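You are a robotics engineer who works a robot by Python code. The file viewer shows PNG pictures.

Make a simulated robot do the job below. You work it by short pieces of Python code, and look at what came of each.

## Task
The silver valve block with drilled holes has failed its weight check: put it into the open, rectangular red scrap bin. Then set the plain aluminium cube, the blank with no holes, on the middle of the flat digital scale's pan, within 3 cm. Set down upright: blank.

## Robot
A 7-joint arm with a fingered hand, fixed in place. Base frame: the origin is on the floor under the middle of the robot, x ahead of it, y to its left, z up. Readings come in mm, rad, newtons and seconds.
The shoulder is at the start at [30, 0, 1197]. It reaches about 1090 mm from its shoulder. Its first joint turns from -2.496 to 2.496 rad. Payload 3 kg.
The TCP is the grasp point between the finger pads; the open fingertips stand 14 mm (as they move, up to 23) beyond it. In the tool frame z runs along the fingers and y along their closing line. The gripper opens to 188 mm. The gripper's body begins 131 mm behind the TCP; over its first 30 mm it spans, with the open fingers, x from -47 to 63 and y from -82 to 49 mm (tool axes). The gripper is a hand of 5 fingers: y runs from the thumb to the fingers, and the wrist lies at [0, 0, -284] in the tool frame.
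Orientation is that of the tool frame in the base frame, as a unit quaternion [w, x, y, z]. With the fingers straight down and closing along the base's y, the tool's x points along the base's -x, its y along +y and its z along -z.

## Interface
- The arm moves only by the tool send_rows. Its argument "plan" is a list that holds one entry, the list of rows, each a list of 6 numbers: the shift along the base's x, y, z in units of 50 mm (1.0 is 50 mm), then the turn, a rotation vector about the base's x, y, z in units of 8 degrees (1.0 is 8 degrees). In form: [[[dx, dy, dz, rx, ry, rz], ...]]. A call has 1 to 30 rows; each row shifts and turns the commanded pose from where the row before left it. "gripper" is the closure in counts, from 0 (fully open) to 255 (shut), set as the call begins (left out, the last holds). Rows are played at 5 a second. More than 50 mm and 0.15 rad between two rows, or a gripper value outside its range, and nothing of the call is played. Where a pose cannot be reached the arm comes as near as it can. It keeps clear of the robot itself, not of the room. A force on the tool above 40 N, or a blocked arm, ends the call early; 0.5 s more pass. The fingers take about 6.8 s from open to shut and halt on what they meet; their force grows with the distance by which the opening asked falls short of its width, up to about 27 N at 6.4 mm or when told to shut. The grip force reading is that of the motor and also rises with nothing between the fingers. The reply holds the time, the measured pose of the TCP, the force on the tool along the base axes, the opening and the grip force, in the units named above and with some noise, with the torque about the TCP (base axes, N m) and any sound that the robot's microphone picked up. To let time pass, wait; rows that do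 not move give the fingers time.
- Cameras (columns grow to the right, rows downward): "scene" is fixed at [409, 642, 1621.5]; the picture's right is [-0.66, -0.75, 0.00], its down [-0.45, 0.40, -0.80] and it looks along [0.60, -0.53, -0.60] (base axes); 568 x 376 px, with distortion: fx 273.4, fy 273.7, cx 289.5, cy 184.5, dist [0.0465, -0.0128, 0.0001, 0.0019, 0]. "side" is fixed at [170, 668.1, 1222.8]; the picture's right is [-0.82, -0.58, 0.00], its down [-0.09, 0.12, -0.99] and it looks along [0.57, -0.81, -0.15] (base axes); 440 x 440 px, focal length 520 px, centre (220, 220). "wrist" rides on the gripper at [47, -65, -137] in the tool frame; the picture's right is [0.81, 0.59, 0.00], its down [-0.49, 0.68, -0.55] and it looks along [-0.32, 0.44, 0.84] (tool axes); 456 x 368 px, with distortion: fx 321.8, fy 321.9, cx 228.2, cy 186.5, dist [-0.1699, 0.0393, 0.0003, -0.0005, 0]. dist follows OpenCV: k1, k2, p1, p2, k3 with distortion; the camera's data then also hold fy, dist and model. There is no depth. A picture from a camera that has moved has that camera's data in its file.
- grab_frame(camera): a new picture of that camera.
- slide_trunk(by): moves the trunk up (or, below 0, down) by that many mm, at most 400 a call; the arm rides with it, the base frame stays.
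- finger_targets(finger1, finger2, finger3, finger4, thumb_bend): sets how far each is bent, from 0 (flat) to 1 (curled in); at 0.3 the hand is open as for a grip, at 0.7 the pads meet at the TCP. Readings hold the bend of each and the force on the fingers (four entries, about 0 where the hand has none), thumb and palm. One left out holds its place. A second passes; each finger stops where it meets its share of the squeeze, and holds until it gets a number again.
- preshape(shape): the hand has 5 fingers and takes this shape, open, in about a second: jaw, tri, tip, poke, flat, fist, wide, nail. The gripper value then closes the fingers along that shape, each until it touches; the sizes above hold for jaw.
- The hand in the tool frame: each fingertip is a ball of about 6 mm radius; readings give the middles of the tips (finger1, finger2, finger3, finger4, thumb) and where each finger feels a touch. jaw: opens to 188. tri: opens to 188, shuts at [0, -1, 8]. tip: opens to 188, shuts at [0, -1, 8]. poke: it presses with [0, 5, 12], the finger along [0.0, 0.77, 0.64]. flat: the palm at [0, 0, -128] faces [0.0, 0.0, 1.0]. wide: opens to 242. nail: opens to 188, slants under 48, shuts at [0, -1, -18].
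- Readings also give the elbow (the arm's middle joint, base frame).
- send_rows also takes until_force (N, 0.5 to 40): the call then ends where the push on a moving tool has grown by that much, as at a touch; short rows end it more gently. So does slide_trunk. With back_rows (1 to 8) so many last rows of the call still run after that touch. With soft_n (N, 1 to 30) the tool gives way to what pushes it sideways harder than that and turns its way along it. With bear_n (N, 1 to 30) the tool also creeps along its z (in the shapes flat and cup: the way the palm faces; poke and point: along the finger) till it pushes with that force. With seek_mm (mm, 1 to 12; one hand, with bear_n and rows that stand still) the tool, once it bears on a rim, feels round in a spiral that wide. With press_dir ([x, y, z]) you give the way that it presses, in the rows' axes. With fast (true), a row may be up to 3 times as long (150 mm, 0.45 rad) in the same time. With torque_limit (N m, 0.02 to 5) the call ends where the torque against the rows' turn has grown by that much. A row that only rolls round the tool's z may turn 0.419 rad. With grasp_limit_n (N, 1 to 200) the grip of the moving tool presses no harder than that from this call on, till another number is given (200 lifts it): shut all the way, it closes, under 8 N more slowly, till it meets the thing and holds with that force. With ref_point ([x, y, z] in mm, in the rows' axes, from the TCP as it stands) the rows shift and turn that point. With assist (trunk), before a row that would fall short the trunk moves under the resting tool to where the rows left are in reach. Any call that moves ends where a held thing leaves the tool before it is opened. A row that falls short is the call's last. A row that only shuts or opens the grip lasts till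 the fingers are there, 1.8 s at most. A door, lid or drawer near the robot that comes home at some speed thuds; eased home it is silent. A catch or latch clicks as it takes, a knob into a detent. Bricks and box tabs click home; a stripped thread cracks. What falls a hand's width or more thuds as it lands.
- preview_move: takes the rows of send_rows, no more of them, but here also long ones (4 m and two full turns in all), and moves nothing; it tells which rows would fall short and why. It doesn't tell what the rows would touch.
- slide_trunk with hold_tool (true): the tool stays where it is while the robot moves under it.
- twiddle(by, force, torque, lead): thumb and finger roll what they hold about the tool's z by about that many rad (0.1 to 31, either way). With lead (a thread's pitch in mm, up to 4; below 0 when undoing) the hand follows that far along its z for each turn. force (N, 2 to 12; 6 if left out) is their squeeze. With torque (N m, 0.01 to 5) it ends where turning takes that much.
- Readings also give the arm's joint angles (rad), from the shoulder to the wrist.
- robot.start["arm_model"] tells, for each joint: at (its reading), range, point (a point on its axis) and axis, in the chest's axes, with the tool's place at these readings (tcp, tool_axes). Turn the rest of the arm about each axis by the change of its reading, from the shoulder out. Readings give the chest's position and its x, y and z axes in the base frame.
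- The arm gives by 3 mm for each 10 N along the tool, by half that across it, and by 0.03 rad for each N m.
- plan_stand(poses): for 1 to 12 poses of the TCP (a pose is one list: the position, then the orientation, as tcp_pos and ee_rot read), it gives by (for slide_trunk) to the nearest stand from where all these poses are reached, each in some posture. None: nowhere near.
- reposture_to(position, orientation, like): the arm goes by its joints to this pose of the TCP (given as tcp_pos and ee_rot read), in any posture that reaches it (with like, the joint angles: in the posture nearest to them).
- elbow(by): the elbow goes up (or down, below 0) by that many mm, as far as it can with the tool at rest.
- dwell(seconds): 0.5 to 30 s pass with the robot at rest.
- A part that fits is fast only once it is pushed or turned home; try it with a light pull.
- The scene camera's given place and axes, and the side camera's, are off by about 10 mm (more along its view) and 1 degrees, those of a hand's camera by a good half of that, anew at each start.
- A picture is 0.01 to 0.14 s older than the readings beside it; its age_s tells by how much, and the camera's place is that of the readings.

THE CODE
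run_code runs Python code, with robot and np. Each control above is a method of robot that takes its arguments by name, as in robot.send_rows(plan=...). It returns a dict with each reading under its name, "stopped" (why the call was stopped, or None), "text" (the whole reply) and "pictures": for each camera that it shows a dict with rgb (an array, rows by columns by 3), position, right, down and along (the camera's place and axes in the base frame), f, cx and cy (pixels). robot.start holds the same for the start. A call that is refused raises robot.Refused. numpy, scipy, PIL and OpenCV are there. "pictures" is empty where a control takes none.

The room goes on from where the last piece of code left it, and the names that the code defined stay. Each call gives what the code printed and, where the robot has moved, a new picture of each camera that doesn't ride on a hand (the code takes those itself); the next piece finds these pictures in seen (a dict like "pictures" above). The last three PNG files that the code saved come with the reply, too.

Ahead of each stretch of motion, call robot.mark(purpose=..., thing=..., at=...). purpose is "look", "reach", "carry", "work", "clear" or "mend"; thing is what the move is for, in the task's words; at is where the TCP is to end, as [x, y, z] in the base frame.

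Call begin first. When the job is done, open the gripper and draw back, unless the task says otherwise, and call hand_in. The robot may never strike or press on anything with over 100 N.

Request:
begin()

```text
The code runs in /workdir/runs/start0.
clock: 0.0
tcp_pos: [568.4, -228.5, 1183.8]
ee_rot: [0.0, 0.0, 1.0, 0.0]
wrist_force: [-0.4, -1.0, -0.1]
wrist_torque: [0.01, -0.02, -0.03]
gripper_width: 188.1
grip_force: 0.0
shape: jaw
bend: [0.3, 0.3, 0.3, 0.3, 0.3]
finger forces: [0.1, 0.0, 0.1, 0.1, 0.0, 0.0]
fingertips: [[95.0, -30.9, 7.7], [59.5, 80.3, 8.6], [-58.6, 81.1, 8.0], [-94.1, -31.2, 7.6], [-0.1, -100.1, 8.6]]
joint angles: [0.846, 0.356, -0.281, 0.061, 0.264, 0.585, -1.864]
elbow: [373.6, -170.6, 1517.4]
trunk travel left (down, up): [-305.0, 185.0]
chest position: [0.3, -0.6, 1282.4]
chest axes: [[1.0, 0.0, 0.0], [0.0, 1.0, 0.0], [0.0, 0.0, 1.0]]
at 0 s; pictures: scene, side
```

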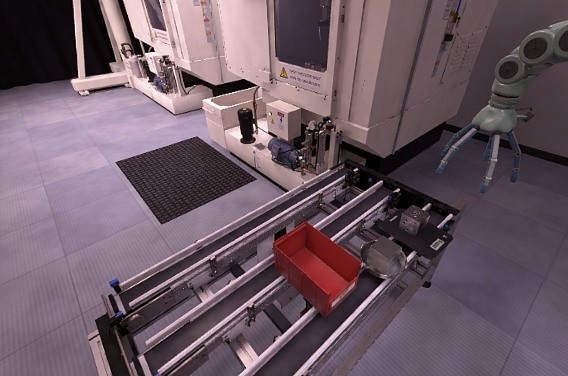

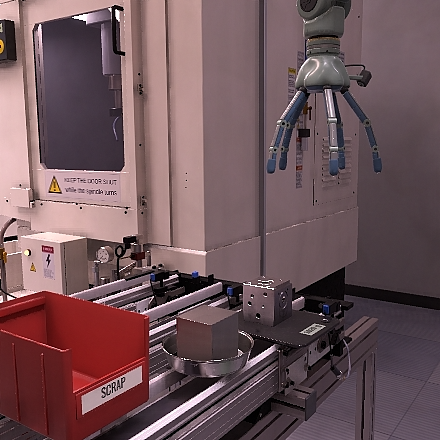

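```python
from PIL import Image
import cv2
print(robot.start.keys())
print(robot.start['arm_model'])
P={}
for c in ['scene','side','wrist']:
    r=robot.grab_frame(camera=c)
    P[c]=r['pictures'][c]
    print({k:v for k,v in P[c].items() if k!='rgb'})
def save(p,name,box=None,s=3):
    im=Image.fromarray(np.asarray(p['rgb']).astype(np.uint8))
    if box: im=im.crop(box)
    im=im.resize((im.width*s,im.height*s),Image.BICUBIC); im.save(name)
save(P['scene'],'scene.png',(260,170,480,330),5)
save(P['side'],'side.png',(140,250,360,410),5)
save(P['wrist'],'wrist.png',None,2)
```

```text
dict_keys(['stopped', 'text', 'clock', 'tcp_pos', 'ee_rot', 'wrist_force', 'wrist_torque', 'gripper_width', 'grip_force', 'shape', 'bend', 'finger forces', 'fingertips', 'joint angles', 'elbow', 'trunk travel left (down, up)', 'chest position', 'chest axes', 'pictures', 'arm_model'])
{'at': [0.84701, 0.35622, -0.28082, 0.06091, 0.26372, 0.58538, -1.86331], 'range': [[-2.46091, 2.46091], [-0.41888, 0.64577], [-0.62832, 0.62832], [-0.29671, 0.64577], [-2.86234, 2.86234], [-0.68068, 0.68068], [-3.00197, 3.00197]], 'point': [[30.0, 0.0, -85.0], [70.2, -45.5, 102.7], [151.8, -112.4, 159.9], [373.3, -169.3, 238.7], [430.3, -186.5, 249.9], [568.9, -228.4, 186.2], [568.9, -228.4, 126.2]], 'axis': [[0.0, 0.0, -1.0], [2.2477, 1.9869, 0.0], [0.6378, -0.7215, -1.7529], [1.3, 3.6411, -1.0257], [0.9409, -0.284, 0.1843], [0.8671, 2.872, -0.0007], [0.0, -0.0002, -1.0]], 'slides': [False, False, False, False, False, False, False], 'tcp': [568.8, -228.4, -97.7], 'tool_axes': [[-1.0, 0.0007, 0.0], [0.0007, 1.0, -0.0002], [0.0, -0.0002, -1.0]]}
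{'position': array([ 409. ,  642. , 1621.5]), 'right': array([-0.6634, -0.7483,  0.    ]), 'down': array([-0.4469,  0.3962, -0.8021]), 'along': array([ 0.6002, -0.5321, -0.5972]), 'f': 273.4, 'cx': 289.5, 'cy': 184.5, 'fy': 273.7, 'dist': array([ 0.0465, -0.0128,  0.0001,  0.0019,  0.    ]), 'model': 'radial', 'age_s': 0.118}
{'position': array([ 170. ,  668.1, 1222.8]), 'right': array([-0.8178, -0.5755,  0.    ]), 'down': array([-0.0856,  0.1216, -0.9889]), 'along': array([ 0.5691, -0.8087, -0.1487]), 'f': 519.8, 'cx': 220.0, 'cy': 220.0, 'age_s': 0.109}
{'position': array([ 523.3, -293.2, 1320.8]), 'right': array([-8.084e-01,  5.886e-01, -6.000e-04]), 'down': array([0.4931, 0.6777, 0.5454]), 'along': array([ 0.3215,  0.4406, -0.8382]), 'f': 321.8, 'cx': 228.2, 'cy': 186.5, 'fy': 321.9, 'dist': array([-0.1699,  0.0393,  0.0003, -0.0005,  0.    ]), 'model': 'radial', 'age_s': 0.131}
at 0 s; pictures: scene.png, side.png, wrist.png
```

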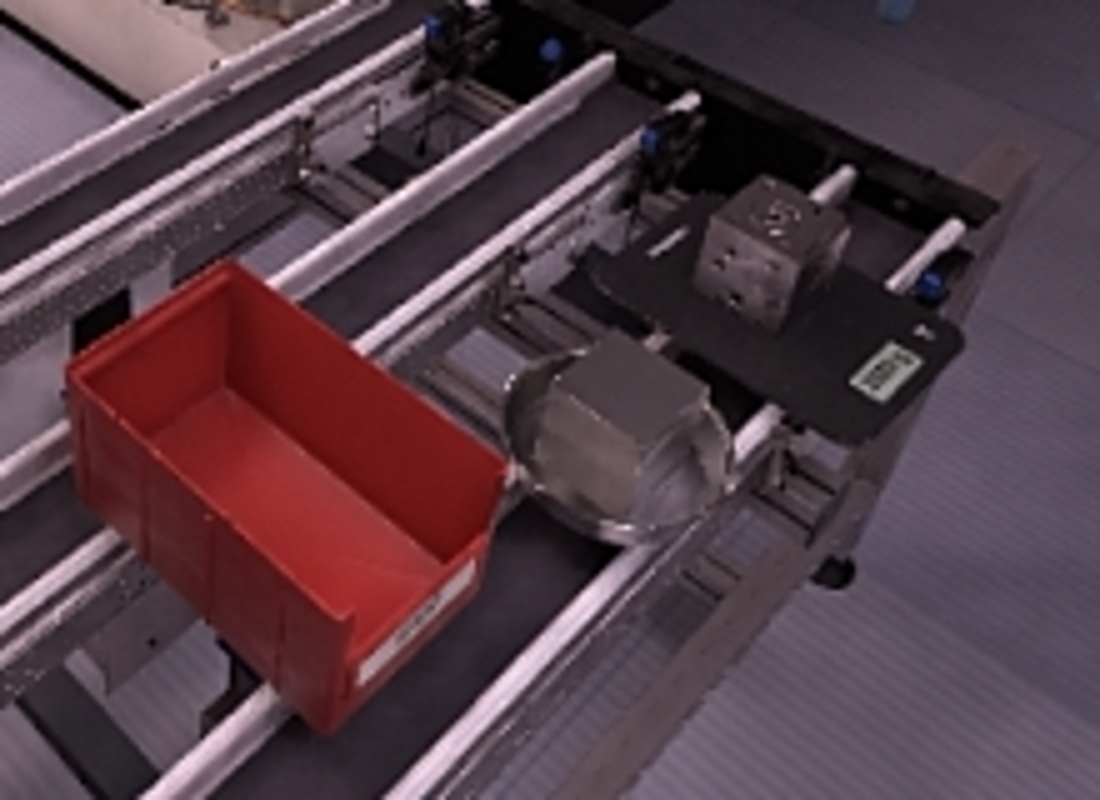

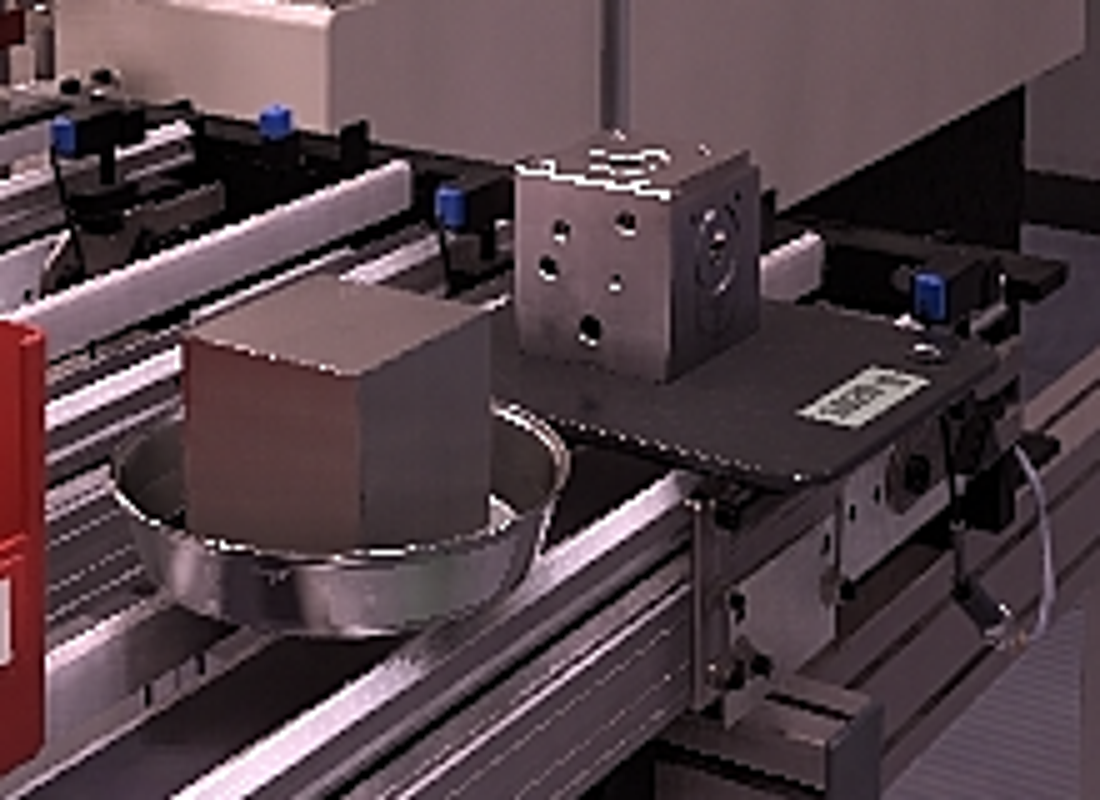

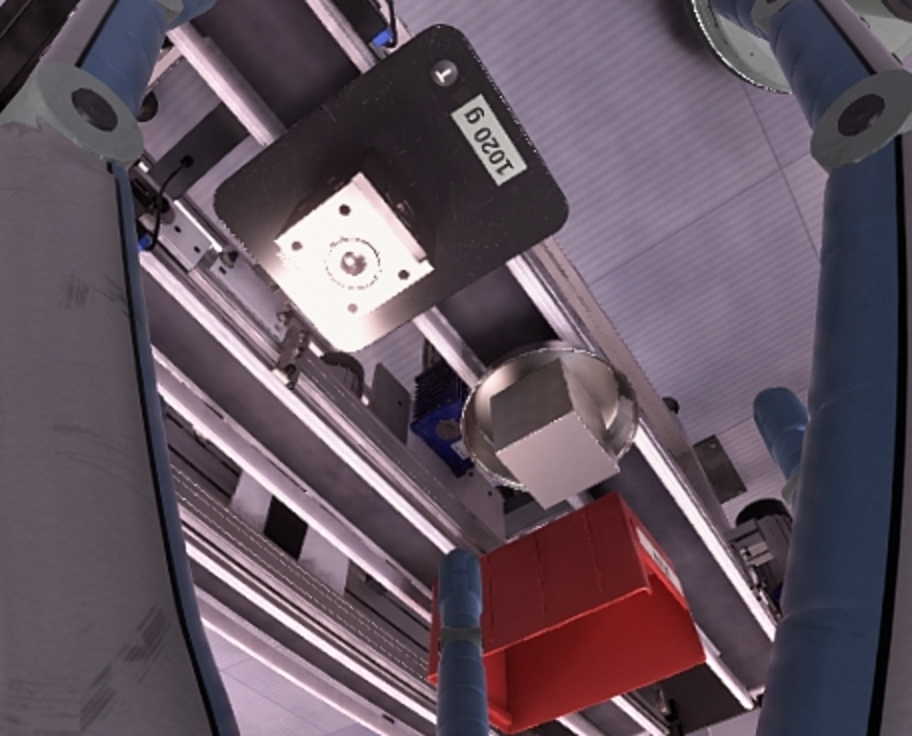

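```python
from PIL import ImageDraw
def avg(c,n=6):
    ims=[robot.grab_frame(camera=c)['pictures'][c] for i in range(n)]
    p=dict(ims[-1]); p['rgb']=np.mean([np.asarray(i['rgb']).astype(float) for i in ims],0); return p
for c in P: P[c]=avg(c)
def crop(p,name,box,s=8,gamma=1.0,pts=None,lines=None,step=10):
    a=np.asarray(p['rgb']).astype(float)/255
    a=(a**gamma*255).clip(0,255).astype(np.uint8)
    im=Image.fromarray(a).crop(box); im=im.resize((im.width*s,im.height*s),Image.BICUBIC)
    d=ImageDraw.Draw(im)
    f=lambda u,v:((u+.5-box[0])*s,(v+.5-box[1])*s)
    for u in range((box[0]//step+1)*step,box[2],step):
        x,_=f(u,0); d.line([x,0,x,8],fill='yellow'); d.text((x+2,8),str(u),fill='yellow')
    for v in range((box[1]//step+1)*step,box[3],step):
        _,y=f(0,v); d.line([0,y,8,y],fill='yellow'); d.text((10,y-5),str(v),fill='yellow')
    if pts is not None:
        for q in pts:
            x,y=f(*q); d.ellipse([x-3,y-3,x+3,y+3],outline='lime')
    if lines is not None:
        for a_,b_ in lines: d.line([*f(*a_),*f(*b_)],fill='lime')
    im.save(name)
crop(P['scene'],'scene.png',(350,195,460,290),10,0.7)
crop(P['side'],'side.png',(155,265,355,385),6,0.8)
crop(P['wrist'],'wrist.png',(95,0,335,270),4,1.0)
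```

```text
at 0 s; pictures: scene.png, side.png, wrist.png
```

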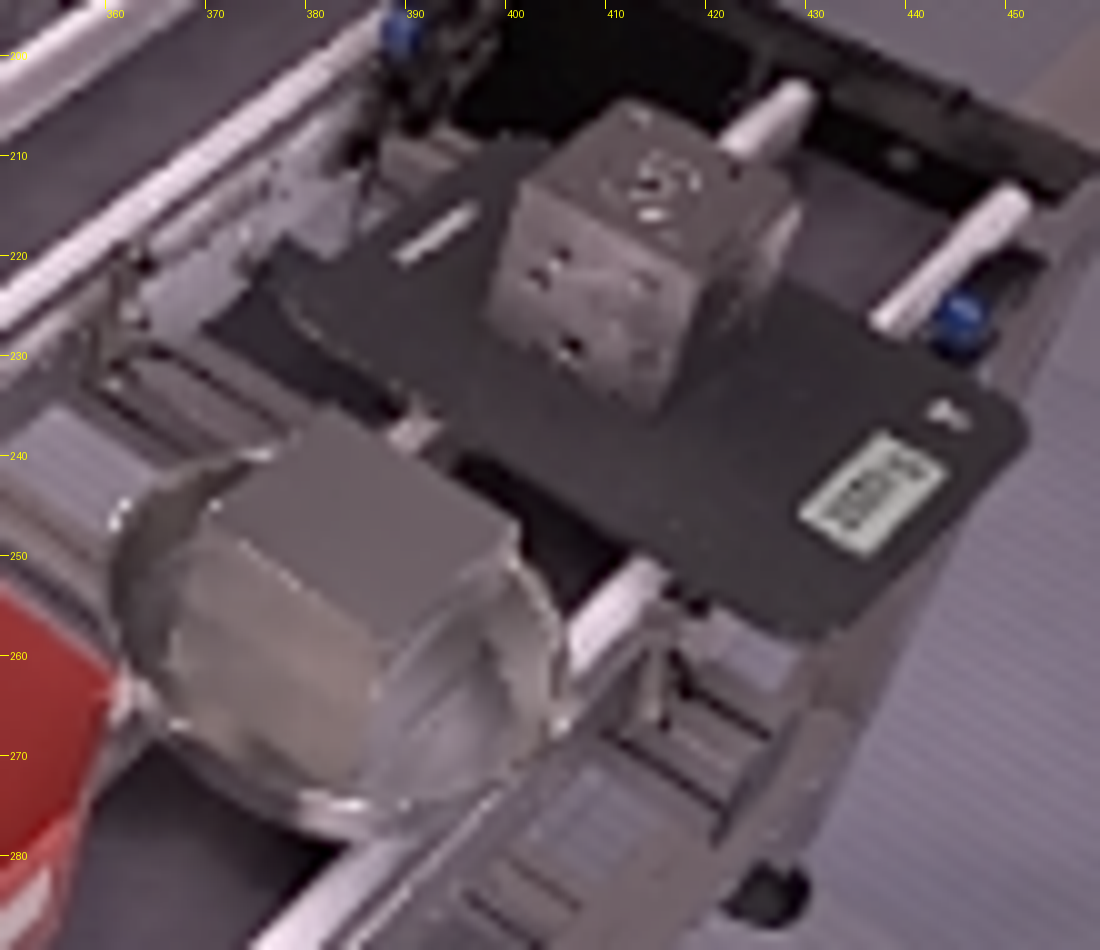

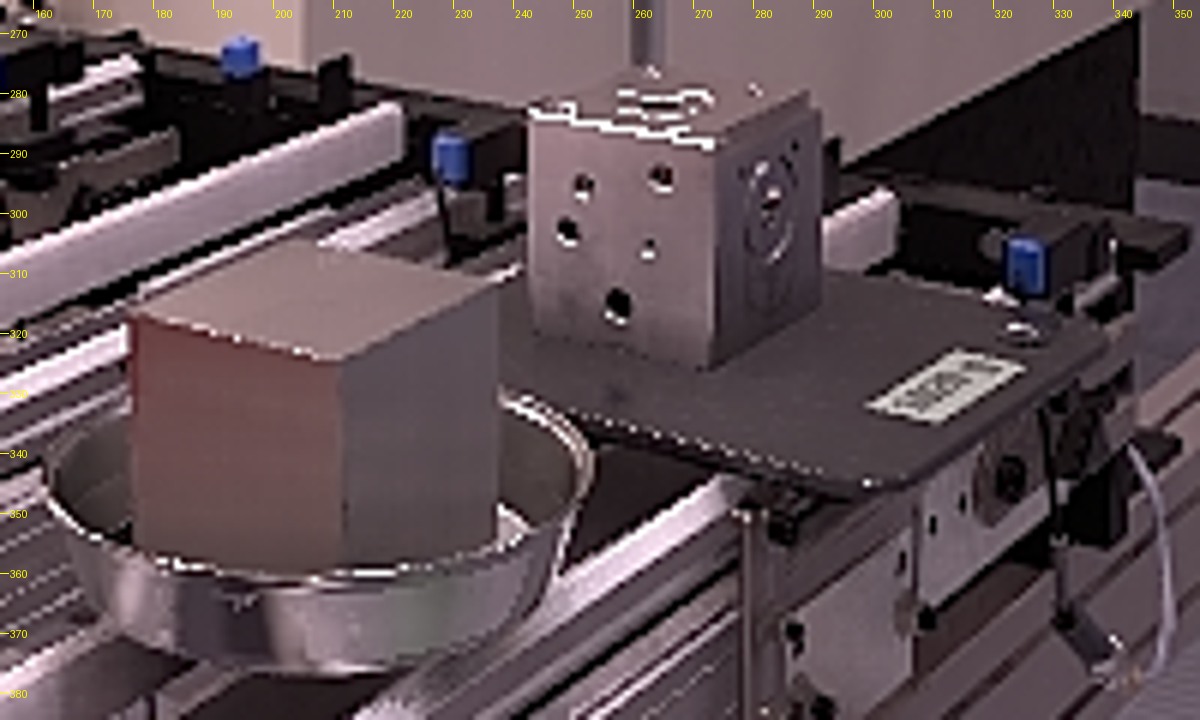

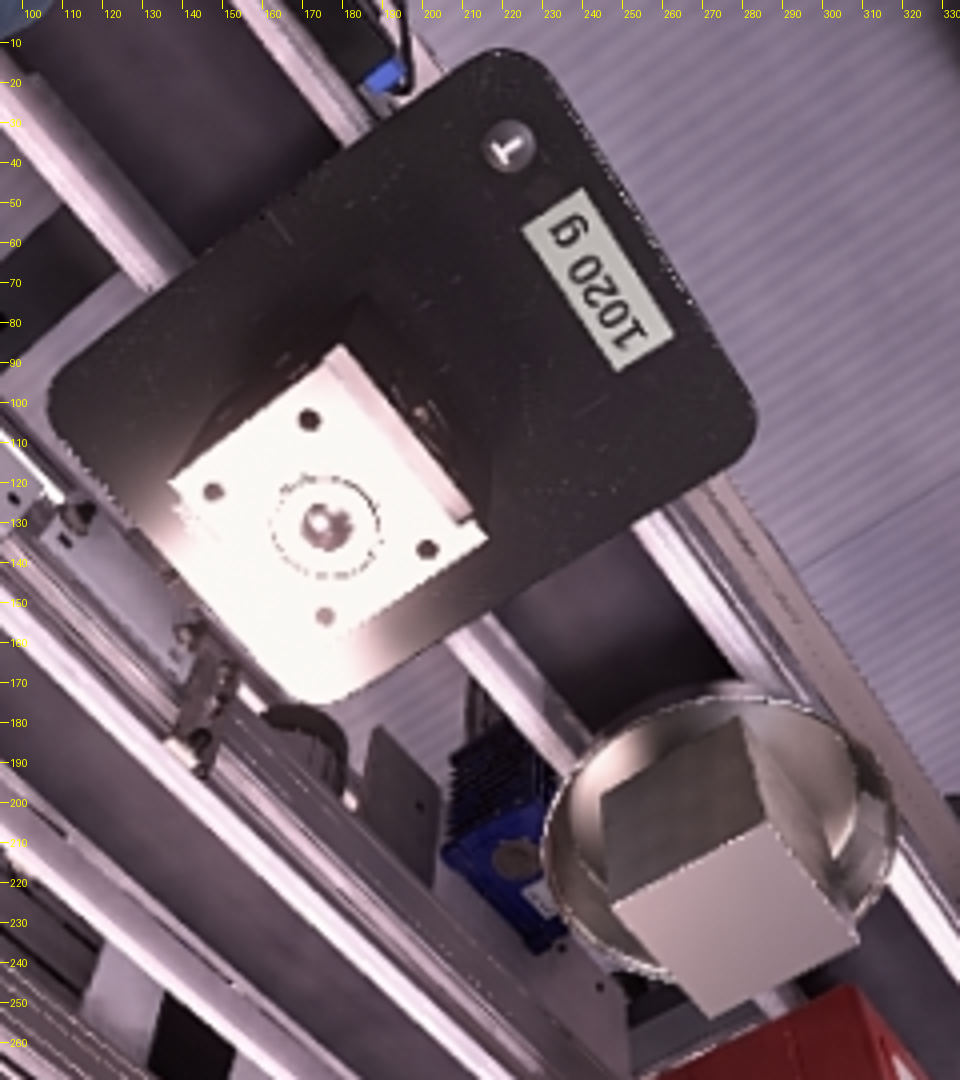

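```python
crop(P['scene'],'a.png',(265,210,375,325),8,0.7)
crop(P['scene'],'b.png',(425,120,535,205),8,0.7)
crop(P['side'],'c.png',(255,110,395,195),7,0.8)
crop(P['side'],'d.png',(0,280,165,440),6,0.8)
crop(P['wrist'],'e.png',(200,180,420,368),5,0.8)
def cat(names,out):
    ims=[Image.open(n) for n in names]
    W=sum(i.width for i in ims);H=max(i.height for i in ims)
    o=Image.new('RGB',(W,H));x=0
    for i in ims:o.paste(i,(x,0));x+=i.width
    o.save(out)
cat(['a.png','d.png'],'o1.png');cat(['b.png','c.png'],'o2.png');cat(['e.png'],'o3.png')
```

```text
at 0 s; pictures: o1.png, o2.png, o3.png
```

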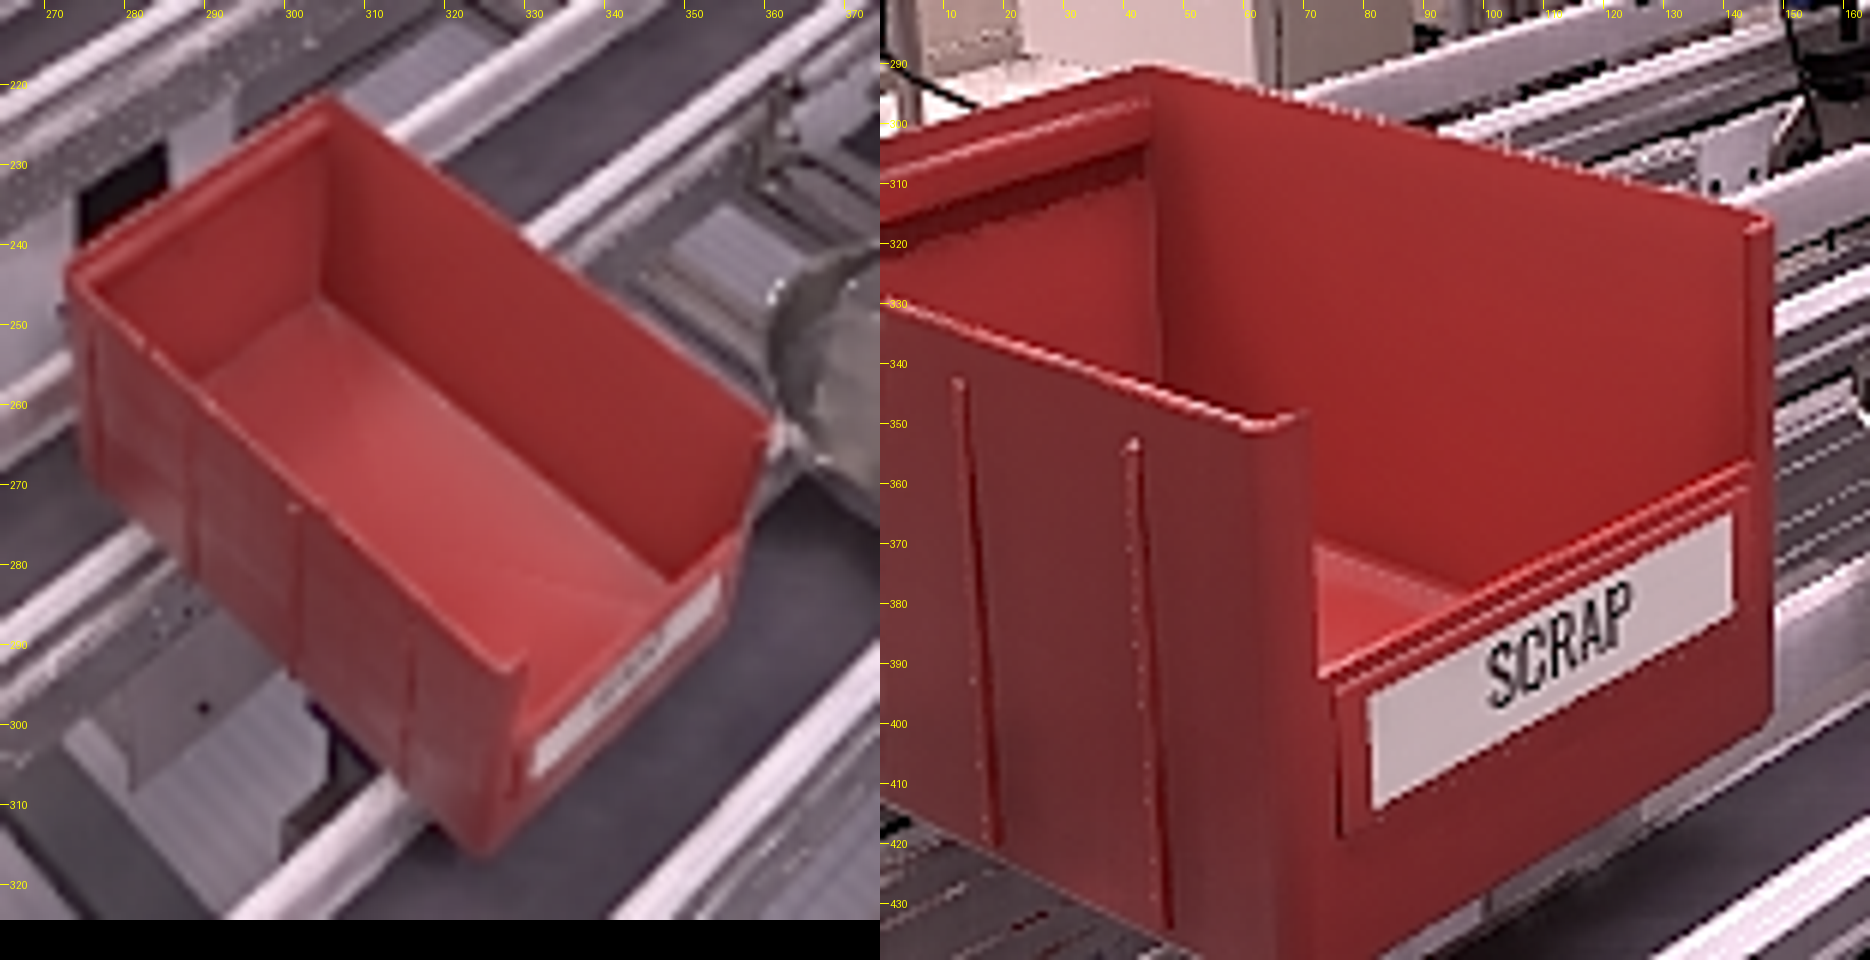

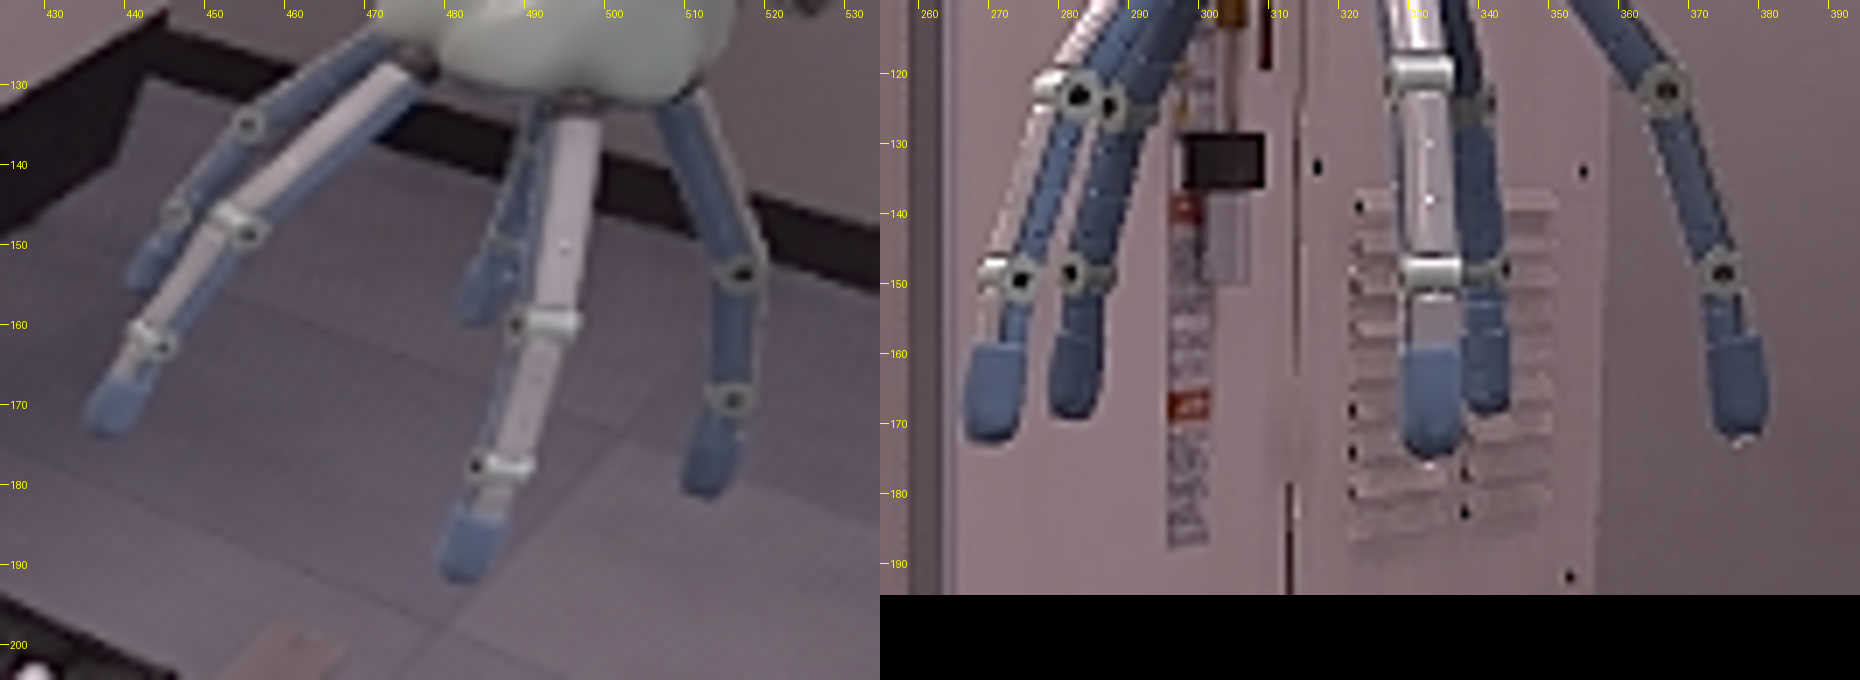

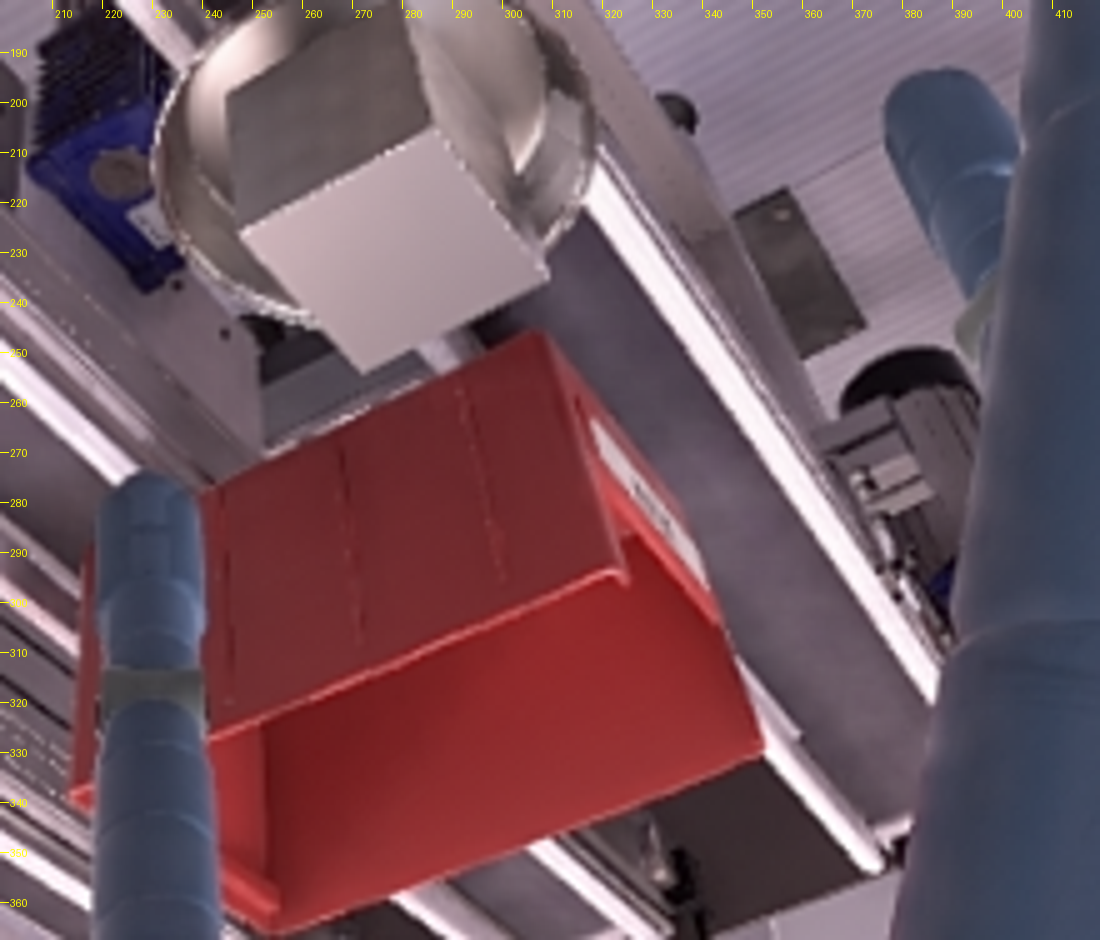

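```python
from scipy.spatial.transform import Rotation as Rot
from scipy.optimize import least_squares
def camR(p): return np.array([p['right'],p['down'],p['along']],float)
def corr(p,d):
    q=dict(p); R=camR(p); 
    q['position']=np.array(p['position'])+R.T@d[:3]
    R2=Rot.from_rotvec(d[3:]).as_matrix()@R
    q['right'],q['down'],q['along']=R2; return q
def proj(p,X):
    X=np.atleast_2d(X).astype(float); c=(X-p['position'])@camR(p).T
    x=c[:,0]/c[:,2];y=c[:,1]/c[:,2]
    k1,k2,p1,p2,k3=p.get('dist',np.zeros(5)); r=x*x+y*y; g=1+k1*r+k2*r*r+k3*r**3
    xd=x*g+2*p1*x*y+p2*(r+2*x*x); yd=y*g+p1*(r+2*y*y)+2*p2*x*y
    return np.c_[p['f']*xd+p['cx'],p.get('fy',p['f'])*yd+p['cy']]
def ray(p,uv):
    K=np.array([[p['f'],0,p['cx']],[0,p.get('fy',p['f']),p['cy']],[0,0,1]])
    n=cv2.undistortPoints(np.array([[uv]],float),K,np.array(p.get('dist',np.zeros(5)),float))[0,0]
    d=camR(p).T@np.r_[n,1]; return d/np.linalg.norm(d)
def atz(p,uv,z):
    d=ray(p,uv); return p['position']+d*(z-p['position'][2])/d[2]
def qR(q): return Rot.from_quat([q[1],q[2],q[3],q[0]]).as_matrix()
S=robot.start
tips=np.array(S['tcp_pos'])+np.array(S['fingertips'])@qR(S['ee_rot']).T
for c in P: print(c,proj(P[c],tips).round(1).tolist())
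obs={
'bA':dict(wrist=(285,205),side=(237.3,311.3),scene=(401,246.5)),
'bB':dict(wrist=(309.3,234.7),side=(211.3,324),scene=(388.7,259.3)),
'bC':dict(wrist=(272,254.2),side=(176,317.3),scene=(369,245.3)),
'bD':dict(wrist=(247.3,226),side=(203.5,304.7),scene=(382,234.7)),
'd1':dict(wrist=(240,46.3),side=(325.3,325.8),scene=(444.2,242)),
'd2':dict(wrist=(225,56.5),side=(314,322.8),scene=(437.8,237.5)),
'd3':dict(wrist=(249,92.3),side=(298.7,332),scene=(429.2,245.7)),
'd4':dict(wrist=(263,83.3),side=(310.3,335),scene=(436,250.2)),
'T':dict(wrist=(221.7,36),side=(324.8,319),scene=(444.3,235.8)),
'vB':dict(wrist=(216.5,134),side=(273.3,288.5),scene=(419.5,221.7)),
'vD':dict(wrist=(136.5,120),scene=(412,204.2)),
'vC':dict(side=(242.5,283),scene=(401.7,212.7)),
'vBb':dict(side=(273,325.7),scene=(414.7,235.8)),
'vCb':dict(side=(243,319.5),scene=(398,226.5)),
'vhole':dict(wrist=(176,131),scene=(414.7,212.8),side=(265.5,281.5)),
'binA':dict(wrist=(323.5,293),side=(148,315.5),scene=(361.5,262.5)),
'binB':dict(wrist=(352.5,329.5),side=(63,351),scene=(328,294)),
'binC':dict(wrist=(254,366.5),scene=(272.3,243.3)),
'binD':dict(wrist=(213.5,338.5),side=(45,290.3),scene=(305,220.8)),
'binAb':dict(wrist=(308,245.5),side=(148.3,399)),
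'l1':dict(side=(141.3,365),scene=(354.5,281)),
'l2':dict(side=(81.5,414.5),scene=(330.8,307)),
}
tipobs={'scene':{0:(482.5,189.8),1:(438.5,171.8),2:(443,153.7),3:(484.5,158),4:(512.7,179.3)},
'side':{0:(333,171.5),1:(270.3,169.2),2:(282,166.3),3:(341,165.8),4:(377.3,168.8)},
'wrist':{2:(229.5,283),1:(387,203)}}
names=list(obs); cams=['scene','side','wrist']
def tri(o,PP):
    A=np.zeros((3,3));b=np.zeros(3)
    for c,uv in o.items():
        d=ray(PP[c],uv);M=np.eye(3)-np.outer(d,d);A+=M;b+=M@PP[c]['position']
    return np.linalg.solve(A,b)
X0=np.array([tri(obs[n],P) for n in names])
for n,x in zip(names,X0): print(n,x.round(1))
```

```text
scene [[516.2, 174.2], [486.3, 184.6], [441.2, 166.6], [446.4, 149.4], [487.3, 153.3]]
side [[379.7, 168.2], [336.4, 170.9], [273.6, 168.5], [285.7, 165.4], [343.8, 165.9]]
wrist [[373.4, -7.7], [392.4, 206.4], [231.2, 288.8], [70.0, 207.8], [90.4, -8.4]]
bA [617.4 -16.8 942.9]
bB [615.6  57.1 943.2]
bC [685.9  57.1 942.2]
bD [685.4 -15.9 942. ]
d1 [ 550.8 -224.2  868.9]
d2 [ 574.9 -225.5  870.3]
d3 [ 577. -165.  870.]
d4 [ 553.1 -164.   869.4]
T [ 562.8 -249.6  872.8]
vB [ 632.7 -165.2  943.9]
vD [ 703.3 -241.7  931.4]
vC [ 686.8 -137.7  957.6]
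vBb [ 623.7 -146.9  884. ]
vCb [ 687.3 -143.4  884.3]
vhole [ 669.4 -198.8  943.5]
binA [648.8 158.1 979.4]
binB [649.6 301.9 977.8]
binC [879.3 301.1 972.9]
binD [880.4 156.8 976.9]
binAb [655.3 156.2 858.4]
l1 [636.4 190.1 926.9]
l2 [638.9 288.4 900.6]
at 0 s; pictures: none, as the robot has not moved
```

```python
tipobs={'scene':{1:(482.5,189.8),2:(438.5,171.8),3:(443,153.7),4:(484.5,158),0:(512.7,179.3)},
'side':{1:(333,171.5),2:(270.3,169.2),3:(282,166.3),4:(341,165.8),0:(377.3,168.8)},
'wrist':{2:(229.5,283),1:(387,203)}}
def unpack(v):
    PP={c:corr(P[c],v[6*i:6*i+6]) for i,c in enumerate(cams)}
    return PP,dict(zip(names,v[18:].reshape(-1,3)))
def res(v):
    PP,X=unpack(v); r=[]
    for n in names:
        for c,uv in obs[n].items(): r+=list((proj(PP[c],X[n])[0]-uv)/(1.2 if n.startswith('bin') else 0.5))
    for c in tipobs:
        for i,uv in tipobs[c].items(): r+=list((proj(PP[c],tips[i])[0]-uv)/(2 if c=='wrist' else 0.7))
    for i,c in enumerate(cams):
        k=0.6 if c=='wrist' else 1
        r+=list(v[6*i:6*i+6]/(k*np.array([7,7,12,.012,.012,.012])))
    for g in (['bA','bB','bC','bD'],['d1','d2','d3','d4','vBb','vCb'],['vB','vC','vD','vhole'],['binA','binB','binC','binD']):
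        z=np.array([X[n][2] for n in g]); r+=list((z-z.mean())/1.0)
    r+=list(X['vB'][:2]-X['vBb'][:2])+list(X['vC'][:2]-X['vCb'][:2])
    return np.array(r)
sol=least_squares(res,np.r_[np.zeros(18),X0.ravel()],loss='soft_l1',x_scale='jac')
PP,X=unpack(sol.x); print(sol.x[:18].reshape(3,6).round(4),sol.cost)
for n in names: print(n,X[n].round(1),{c:(proj(PP[c],X[n])[0]-uv).round(1).tolist() for c,uv in obs[n].items()})
for c in tipobs: print(c,[(proj(PP[c],tips[i])[0]-uv).round(1).tolist() for i,uv in tipobs[c].items()])
DC={c:sol.x[6*i:6*i+6] for i,c in enumerate(cams)}
```

```text
[[ 3.0976e+00 -8.7362e+00 -5.3763e+00 -8.8000e-03 -1.7000e-03 -3.6000e-03]
 [ 2.1992e+00 -1.4362e+00  7.4570e+00 -1.5000e-03 -4.4000e-03 -6.1000e-03]
 [ 4.1840e-01  1.9245e+00 -2.5122e+00  6.0000e-04 -6.1000e-03  5.0000e-04]] 17.32100828559901
bA [615.7 -21.6 952. ] {'wrist': [0.1, -0.3], 'side': [-0.4, 0.0], 'scene': [0.1, -0.2]}
bB [614.1  51.5 952.1] {'wrist': [-0.0, 0.1], 'side': [0.0, 0.4], 'scene': [0.1, -0.4]}
bC [683.   52.6 951.4] {'wrist': [0.0, -0.2], 'side': [-0.4, -0.7], 'scene': [0.3, 0.8]}
bD [682.5 -20.5 951.6] {'wrist': [-0.1, 0.1], 'side': [-0.0, -0.0], 'scene': [0.4, 0.2]}
d1 [ 549.3 -226.4  879.4] {'wrist': [0.1, 0.1], 'side': [0.0, -0.1], 'scene': [0.1, -0.4]}
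d2 [ 573.2 -227.4  880. ] {'wrist': [0.0, -0.1], 'side': [-0.1, 0.0], 'scene': [-0.1, 0.1]}
d3 [ 575.3 -167.6  879.8] {'wrist': [-0.1, 0.1], 'side': [0.3, 0.0], 'scene': [-0.1, -0.0]}
d4 [ 552.  -166.8  879.5] {'wrist': [0.1, 0.0], 'side': [0.2, -0.1], 'scene': [-0.3, -0.4]}
T [ 561.  -251.6  882.8] {'wrist': [-0.1, 0.2], 'side': [0.2, 0.1], 'scene': [0.1, -0.1]}
vB [ 629.7 -168.1  953.2] {'wrist': [-0.3, 0.1], 'side': [0.0, -0.0], 'scene': [0.4, 0.6]}
vD [ 697.7 -241.7  952.8] {'wrist': [0.0, 0.1], 'scene': [0.2, -0.3]}
vC [ 697.7 -168.5  953.1] {'side': [0.2, 0.1], 'scene': [0.2, -0.2]}
vBb [ 629.8 -168.5  880.4] {'side': [0.0, 0.1], 'scene': [-0.3, 1.0]}
vCb [ 697.3 -168.9  879.8] {'side': [-0.1, -0.2], 'scene': [-0.5, 0.4]}
vhole [ 667.  -201.4  953.4] {'wrist': [0.2, -0.4], 'scene': [-0.1, -0.2], 'side': [-0.6, -0.0]}
binA [647.5 152.4 987. ] {'wrist': [-0.6, 0.6], 'side': [0.7, 0.9], 'scene': [-0.3, 0.3]}
binB [648.3 296.  986.4] {'wrist': [0.7, 0.0], 'side': [0.2, -0.2], 'scene': [-0.8, -0.7]}
binC [876.  294.7 986.6] {'wrist': [0.4, -0.1], 'scene': [-0.2, -0.8]}
binD [876.4 150.8 986.7] {'wrist': [-0.0, -0.1], 'side': [-0.1, 0.0], 'scene': [0.3, -0.1]}
binAb [650.2 154.8 866. ] {'wrist': [0.0, -0.1], 'side': [-0.0, -0.0]}
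l1 [644.5 172.8 924.6] {'side': [-0.1, 0.0], 'scene': [0.2, -0.1]}
l2 [647.7 274.4 898.1] {'side': [0.2, -0.1], 'scene': [-0.7, 0.1]}
scene [[0.4, -0.2], [-0.2, -0.2], [0.6, 0.6], [-0.5, 0.1], [-0.1, -0.2]]
side [[0.4, -0.0], [-0.1, 0.2], [0.4, -0.1], [-0.1, 0.5], [-0.4, -0.3]]
wrist [[-0.9, 1.8], [0.6, -0.2]]
at 0 s; pictures: none, as the robot has not moved
```

```python
W=PP['wrist']
for uv in [(218,11.5),(231,16),(209,14.5),(283,101),(278,116),(180,173),(165,173.5),(106.5,103),(110,92),(150,59),(258,62),(230,142),(125,129)]:
    print(uv,atz(W,uv,879.7).round(1))
print('blank bottom')
for uv,n in [((279,178.3),'bA'),((244.7,198.5),'bD')]:
    zs=np.arange(840,920,.5); e=[np.linalg.norm(proj(W,[*X[n][:2],z])[0]-uv) for z in zs]; print(zs[np.argmin(e)],min(e))
# dish rim
rim={'wrist':[(230.3,212),(276,174),(318,205),(310,224),(245,237),(243,187),(300,178)],'side':[(161.5,344),(253,341.5),(205,360.8),(180,357.8),(235,357.5),(240,331.5)],'scene':[(360.5,252),(375.5,239.7),(405.8,262),(384,275),(367.5,267)]}
def rr(v):
    r=[]
    for c in rim:
        t=np.linspace(0,2*np.pi,3000); C=np.c_[v[0]+v[3]*np.cos(t),v[1]+v[3]*np.sin(t),np.full_like(t,v[2])]
        u=proj(PP[c],C)
        for uv in rim[c]: r.append(np.linalg.norm(u-uv,axis=1).min())
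    return r
s=least_squares(rr,[648,15,900,68],diff_step=1e-4);print(s.x,np.round(s.fun,1))
crop(P['side'],'o1.png',(255,0,395,195),6,0.8)
crop(P['scene'],'o2.png',(420,10,568,200),6,0.8)
crop(P['wrist'],'o3.png',(110,55,240,185),8,0.5)
```

```text
(218, 11.5) [ 546.8 -278.7  879.7]
(231, 16) [ 536.7 -264.6  879.7]
(209, 14.5) [ 558.2 -282.5  879.7]
(283, 101) [ 542.6 -129.   879.7]
(278, 116) [ 560.5 -113.8  879.7]
(180, 173) [ 738.7 -123.6  879.7]
(165, 173.5) [ 759.  -137.3  879.7]
(106.5, 103) [ 749.3 -278.2  879.7]
(110, 92) [ 733.3 -286.5  879.7]
(150, 59) [ 656.2 -285.3  879.7]
(258, 62) [ 541.5 -195.5  879.7]
(230, 142) [ 641.8 -120.7  879.7]
(125, 129) [ 756.3 -232.   879.7]
blank bottom
880.0 0.5940572519139726
879.5 0.2557978024553286
[649.02959559  14.64957291 903.57202917  72.59785948] [0.1 0.5 0.1 1.3 0.3 0.6 0.4 0.8 0.8 0.3 0.2 0.4 0.1 0.7 0.3 0.3 0.4 0.2]
at 0 s; pictures: o1.png, o2.png, o3.png
```

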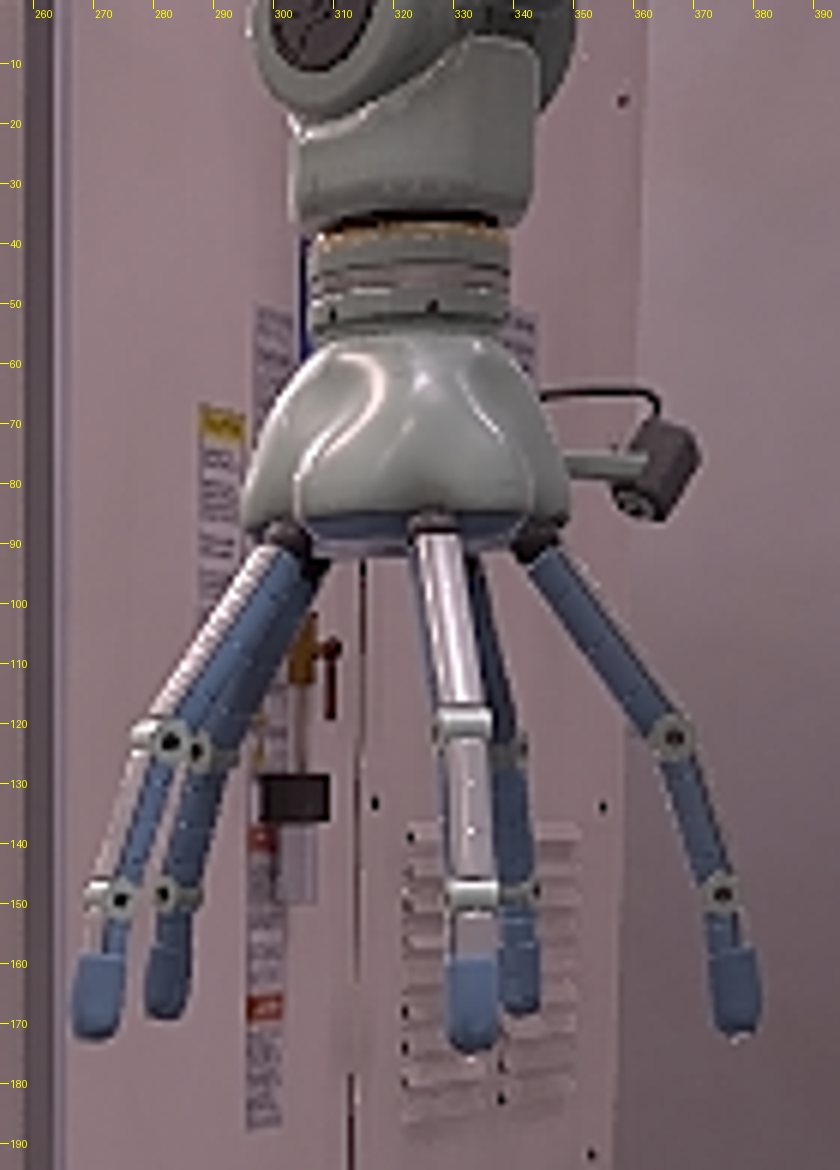

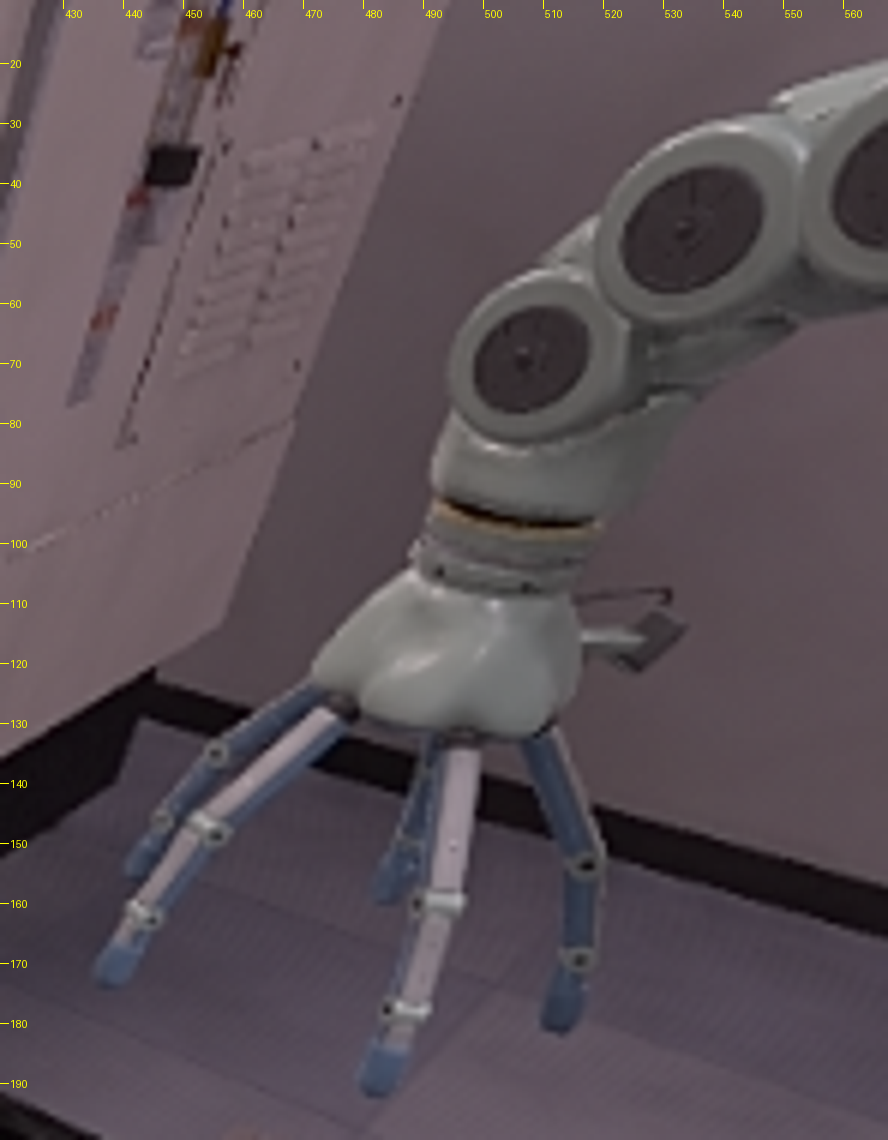

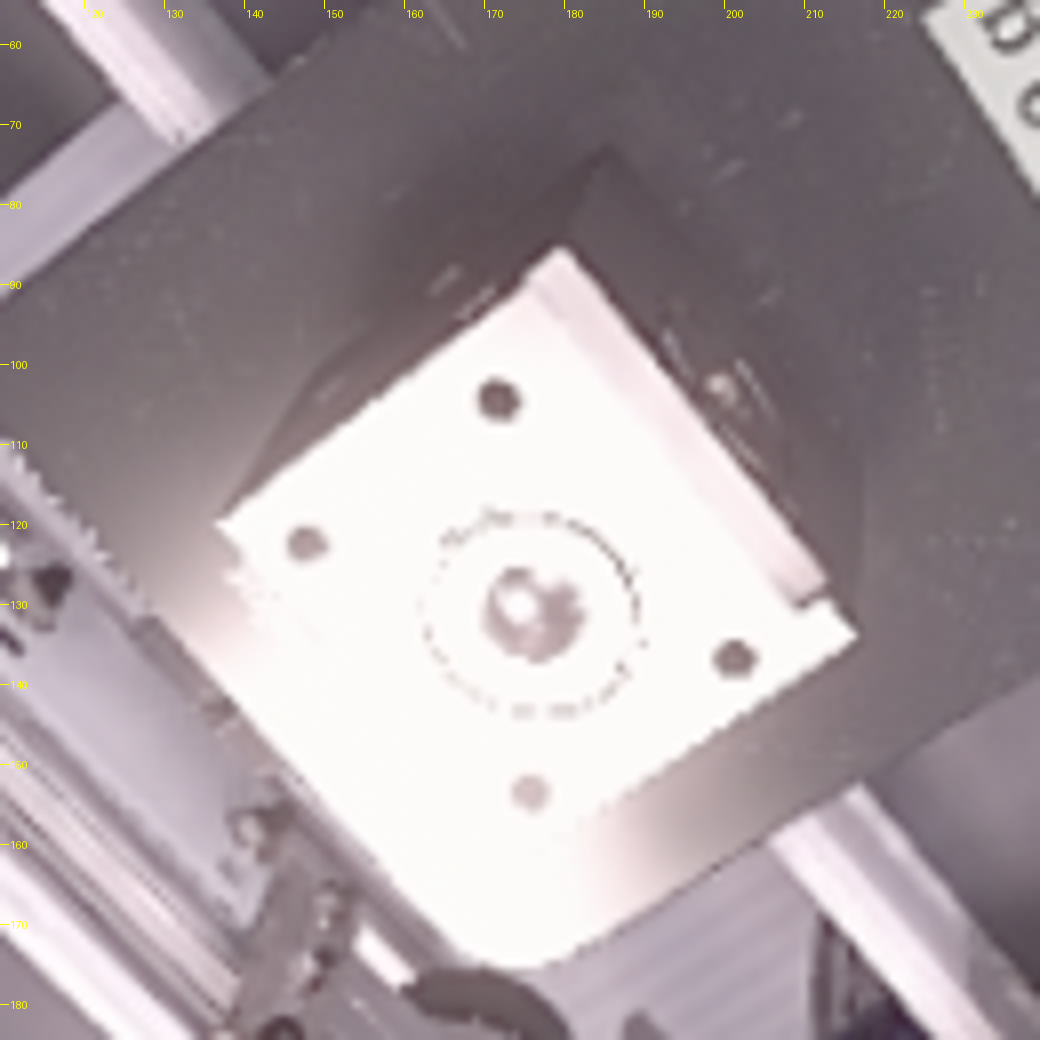

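```python
R0=qR([0,0,1,0])
def Rz(deg): return Rot.from_euler('z',deg,degrees=True).as_matrix()@R0
def quat(R):
    q=Rot.from_matrix(R).as_quat(); return [float(q[3]),*map(float,q[:3])]
Rg=Rz(-90); print(Rg.round(2))
poses=[[667,-205,940],[667,-205,1085],[750,223,1085],[750,223,925],[652,15,940],[652,15,1020],[660,-203,938]]
print(robot.plan_stand(poses=[p+quat(Rg) for p in poses]))
def mkrows(p0,Ra,pts,Rb,n,rot_end=1.0,rot_start=0.0,blend=40):
    # polyline with rounded corners, eased in and out
    W=[np.array(p0,float)]+[np.array(p,float) for p in pts]
    path=[W[0]]
    for i in range(1,len(W)-1):
        a,b,c=W[i-1],W[i],W[i+1]
        la,lc=np.linalg.norm(a-b),np.linalg.norm(c-b)
        s=b+(a-b)/la*min(blend,la*.5); e=b+(c-b)/lc*min(blend,lc*.5)
        for t in np.linspace(0,1,20): path.append((1-t)**2*s+2*t*(1-t)*b+t*t*e)
    path.append(W[-1]); path=np.array(path)
    L=np.r_[0,np.cumsum(np.linalg.norm(np.diff(path,axis=0),axis=1))]
    def ease(n):
        t=(np.arange(n)+.5)/n; v=np.minimum(1,np.minimum(t,1-t)/.25); return np.r_[0,np.cumsum(v)/v.sum()]
    u=ease(n); Q=np.array([np.interp(u*L[-1],L,path[:,k]) for k in range(3)]).T
    rv=np.degrees(Rot.from_matrix(Rb@Ra.T).as_rotvec())
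    i0=int(round(rot_start*n)); i1=int(round(rot_end*n)); w=np.zeros(n); w[i0:i1]=np.diff(ease(i1-i0))
    rows=np.c_[np.diff(Q,axis=0)/50,np.outer(w,rv)/8]
    assert np.linalg.norm(rows[:,:3],axis=1).max()<=1 and np.linalg.norm(rows[:,3:],axis=1).max()<=1.0,rows
    return rows.tolist()
def show(r):
    print(r['text'])
rows=mkrows(S['tcp_pos'],R0,[[666,-205,1080],[666,-205,1020]],Rg,16,blend=60)
print(robot.preview_move(plan=[rows])['text'])
chain=[S['tcp_pos'],[666,-205,1020]]+poses[:4]+[poses[2],poses[5],poses[4],poses[5],[660,-203,1020],poses[6]]
lr=[list((np.array(b)-a)/50)+[0,0,0] for a,b in zip(chain,chain[1:])]; lr[0][5]=-90/8
print(robot.preview_move(plan=[lr])['text'])
```

```text
[[-0.  1.  0.]
 [ 1.  0.  0.]
 [ 0.  0. -1.]]
{'stopped': None, 'text': 'by: None', 'by': None, 'pictures': {}}
would fall short: row 9, 10, 11 (row 9: joint 6 at its end (1 is at the shoulder); short by 10.0 mm and 0.07 rad; no clear posture reaches the last pose from here; it does with the tool turned by [0.192, -0.192, 0.0] rad about the base axes; with assist the robot looks for a place from which the rows are in reach)
fingertips at the last pose, as now bent (base frame): [[636.0, -110.0, 1012.0], [747.0, -146.0, 1012.0], [747.0, -264.0, 1012.0], [635.0, -300.0, 1012.0], [566.0, -205.0, 1012.0]]
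would fall short: row 1, 2, 3, 4, 5, 6, 7, 10, 11 (row 1: the arm can't take that pose from this posture; short by 36.0 mm and 0.279 rad; no clear posture reaches the last pose from here; it does with the tool turned by [0.192, -0.192, 0.0] rad about the base axes; with assist the robot looks for a place from which the rows are in reach)
fingertips at the last pose, as now bent (base frame): [[630.0, -108.0, 930.0], [741.0, -144.0, 930.0], [741.0, -262.0, 930.0], [629.0, -298.0, 930.0], [560.0, -203.0, 930.0]]
at 0 s; pictures: scene, side
```

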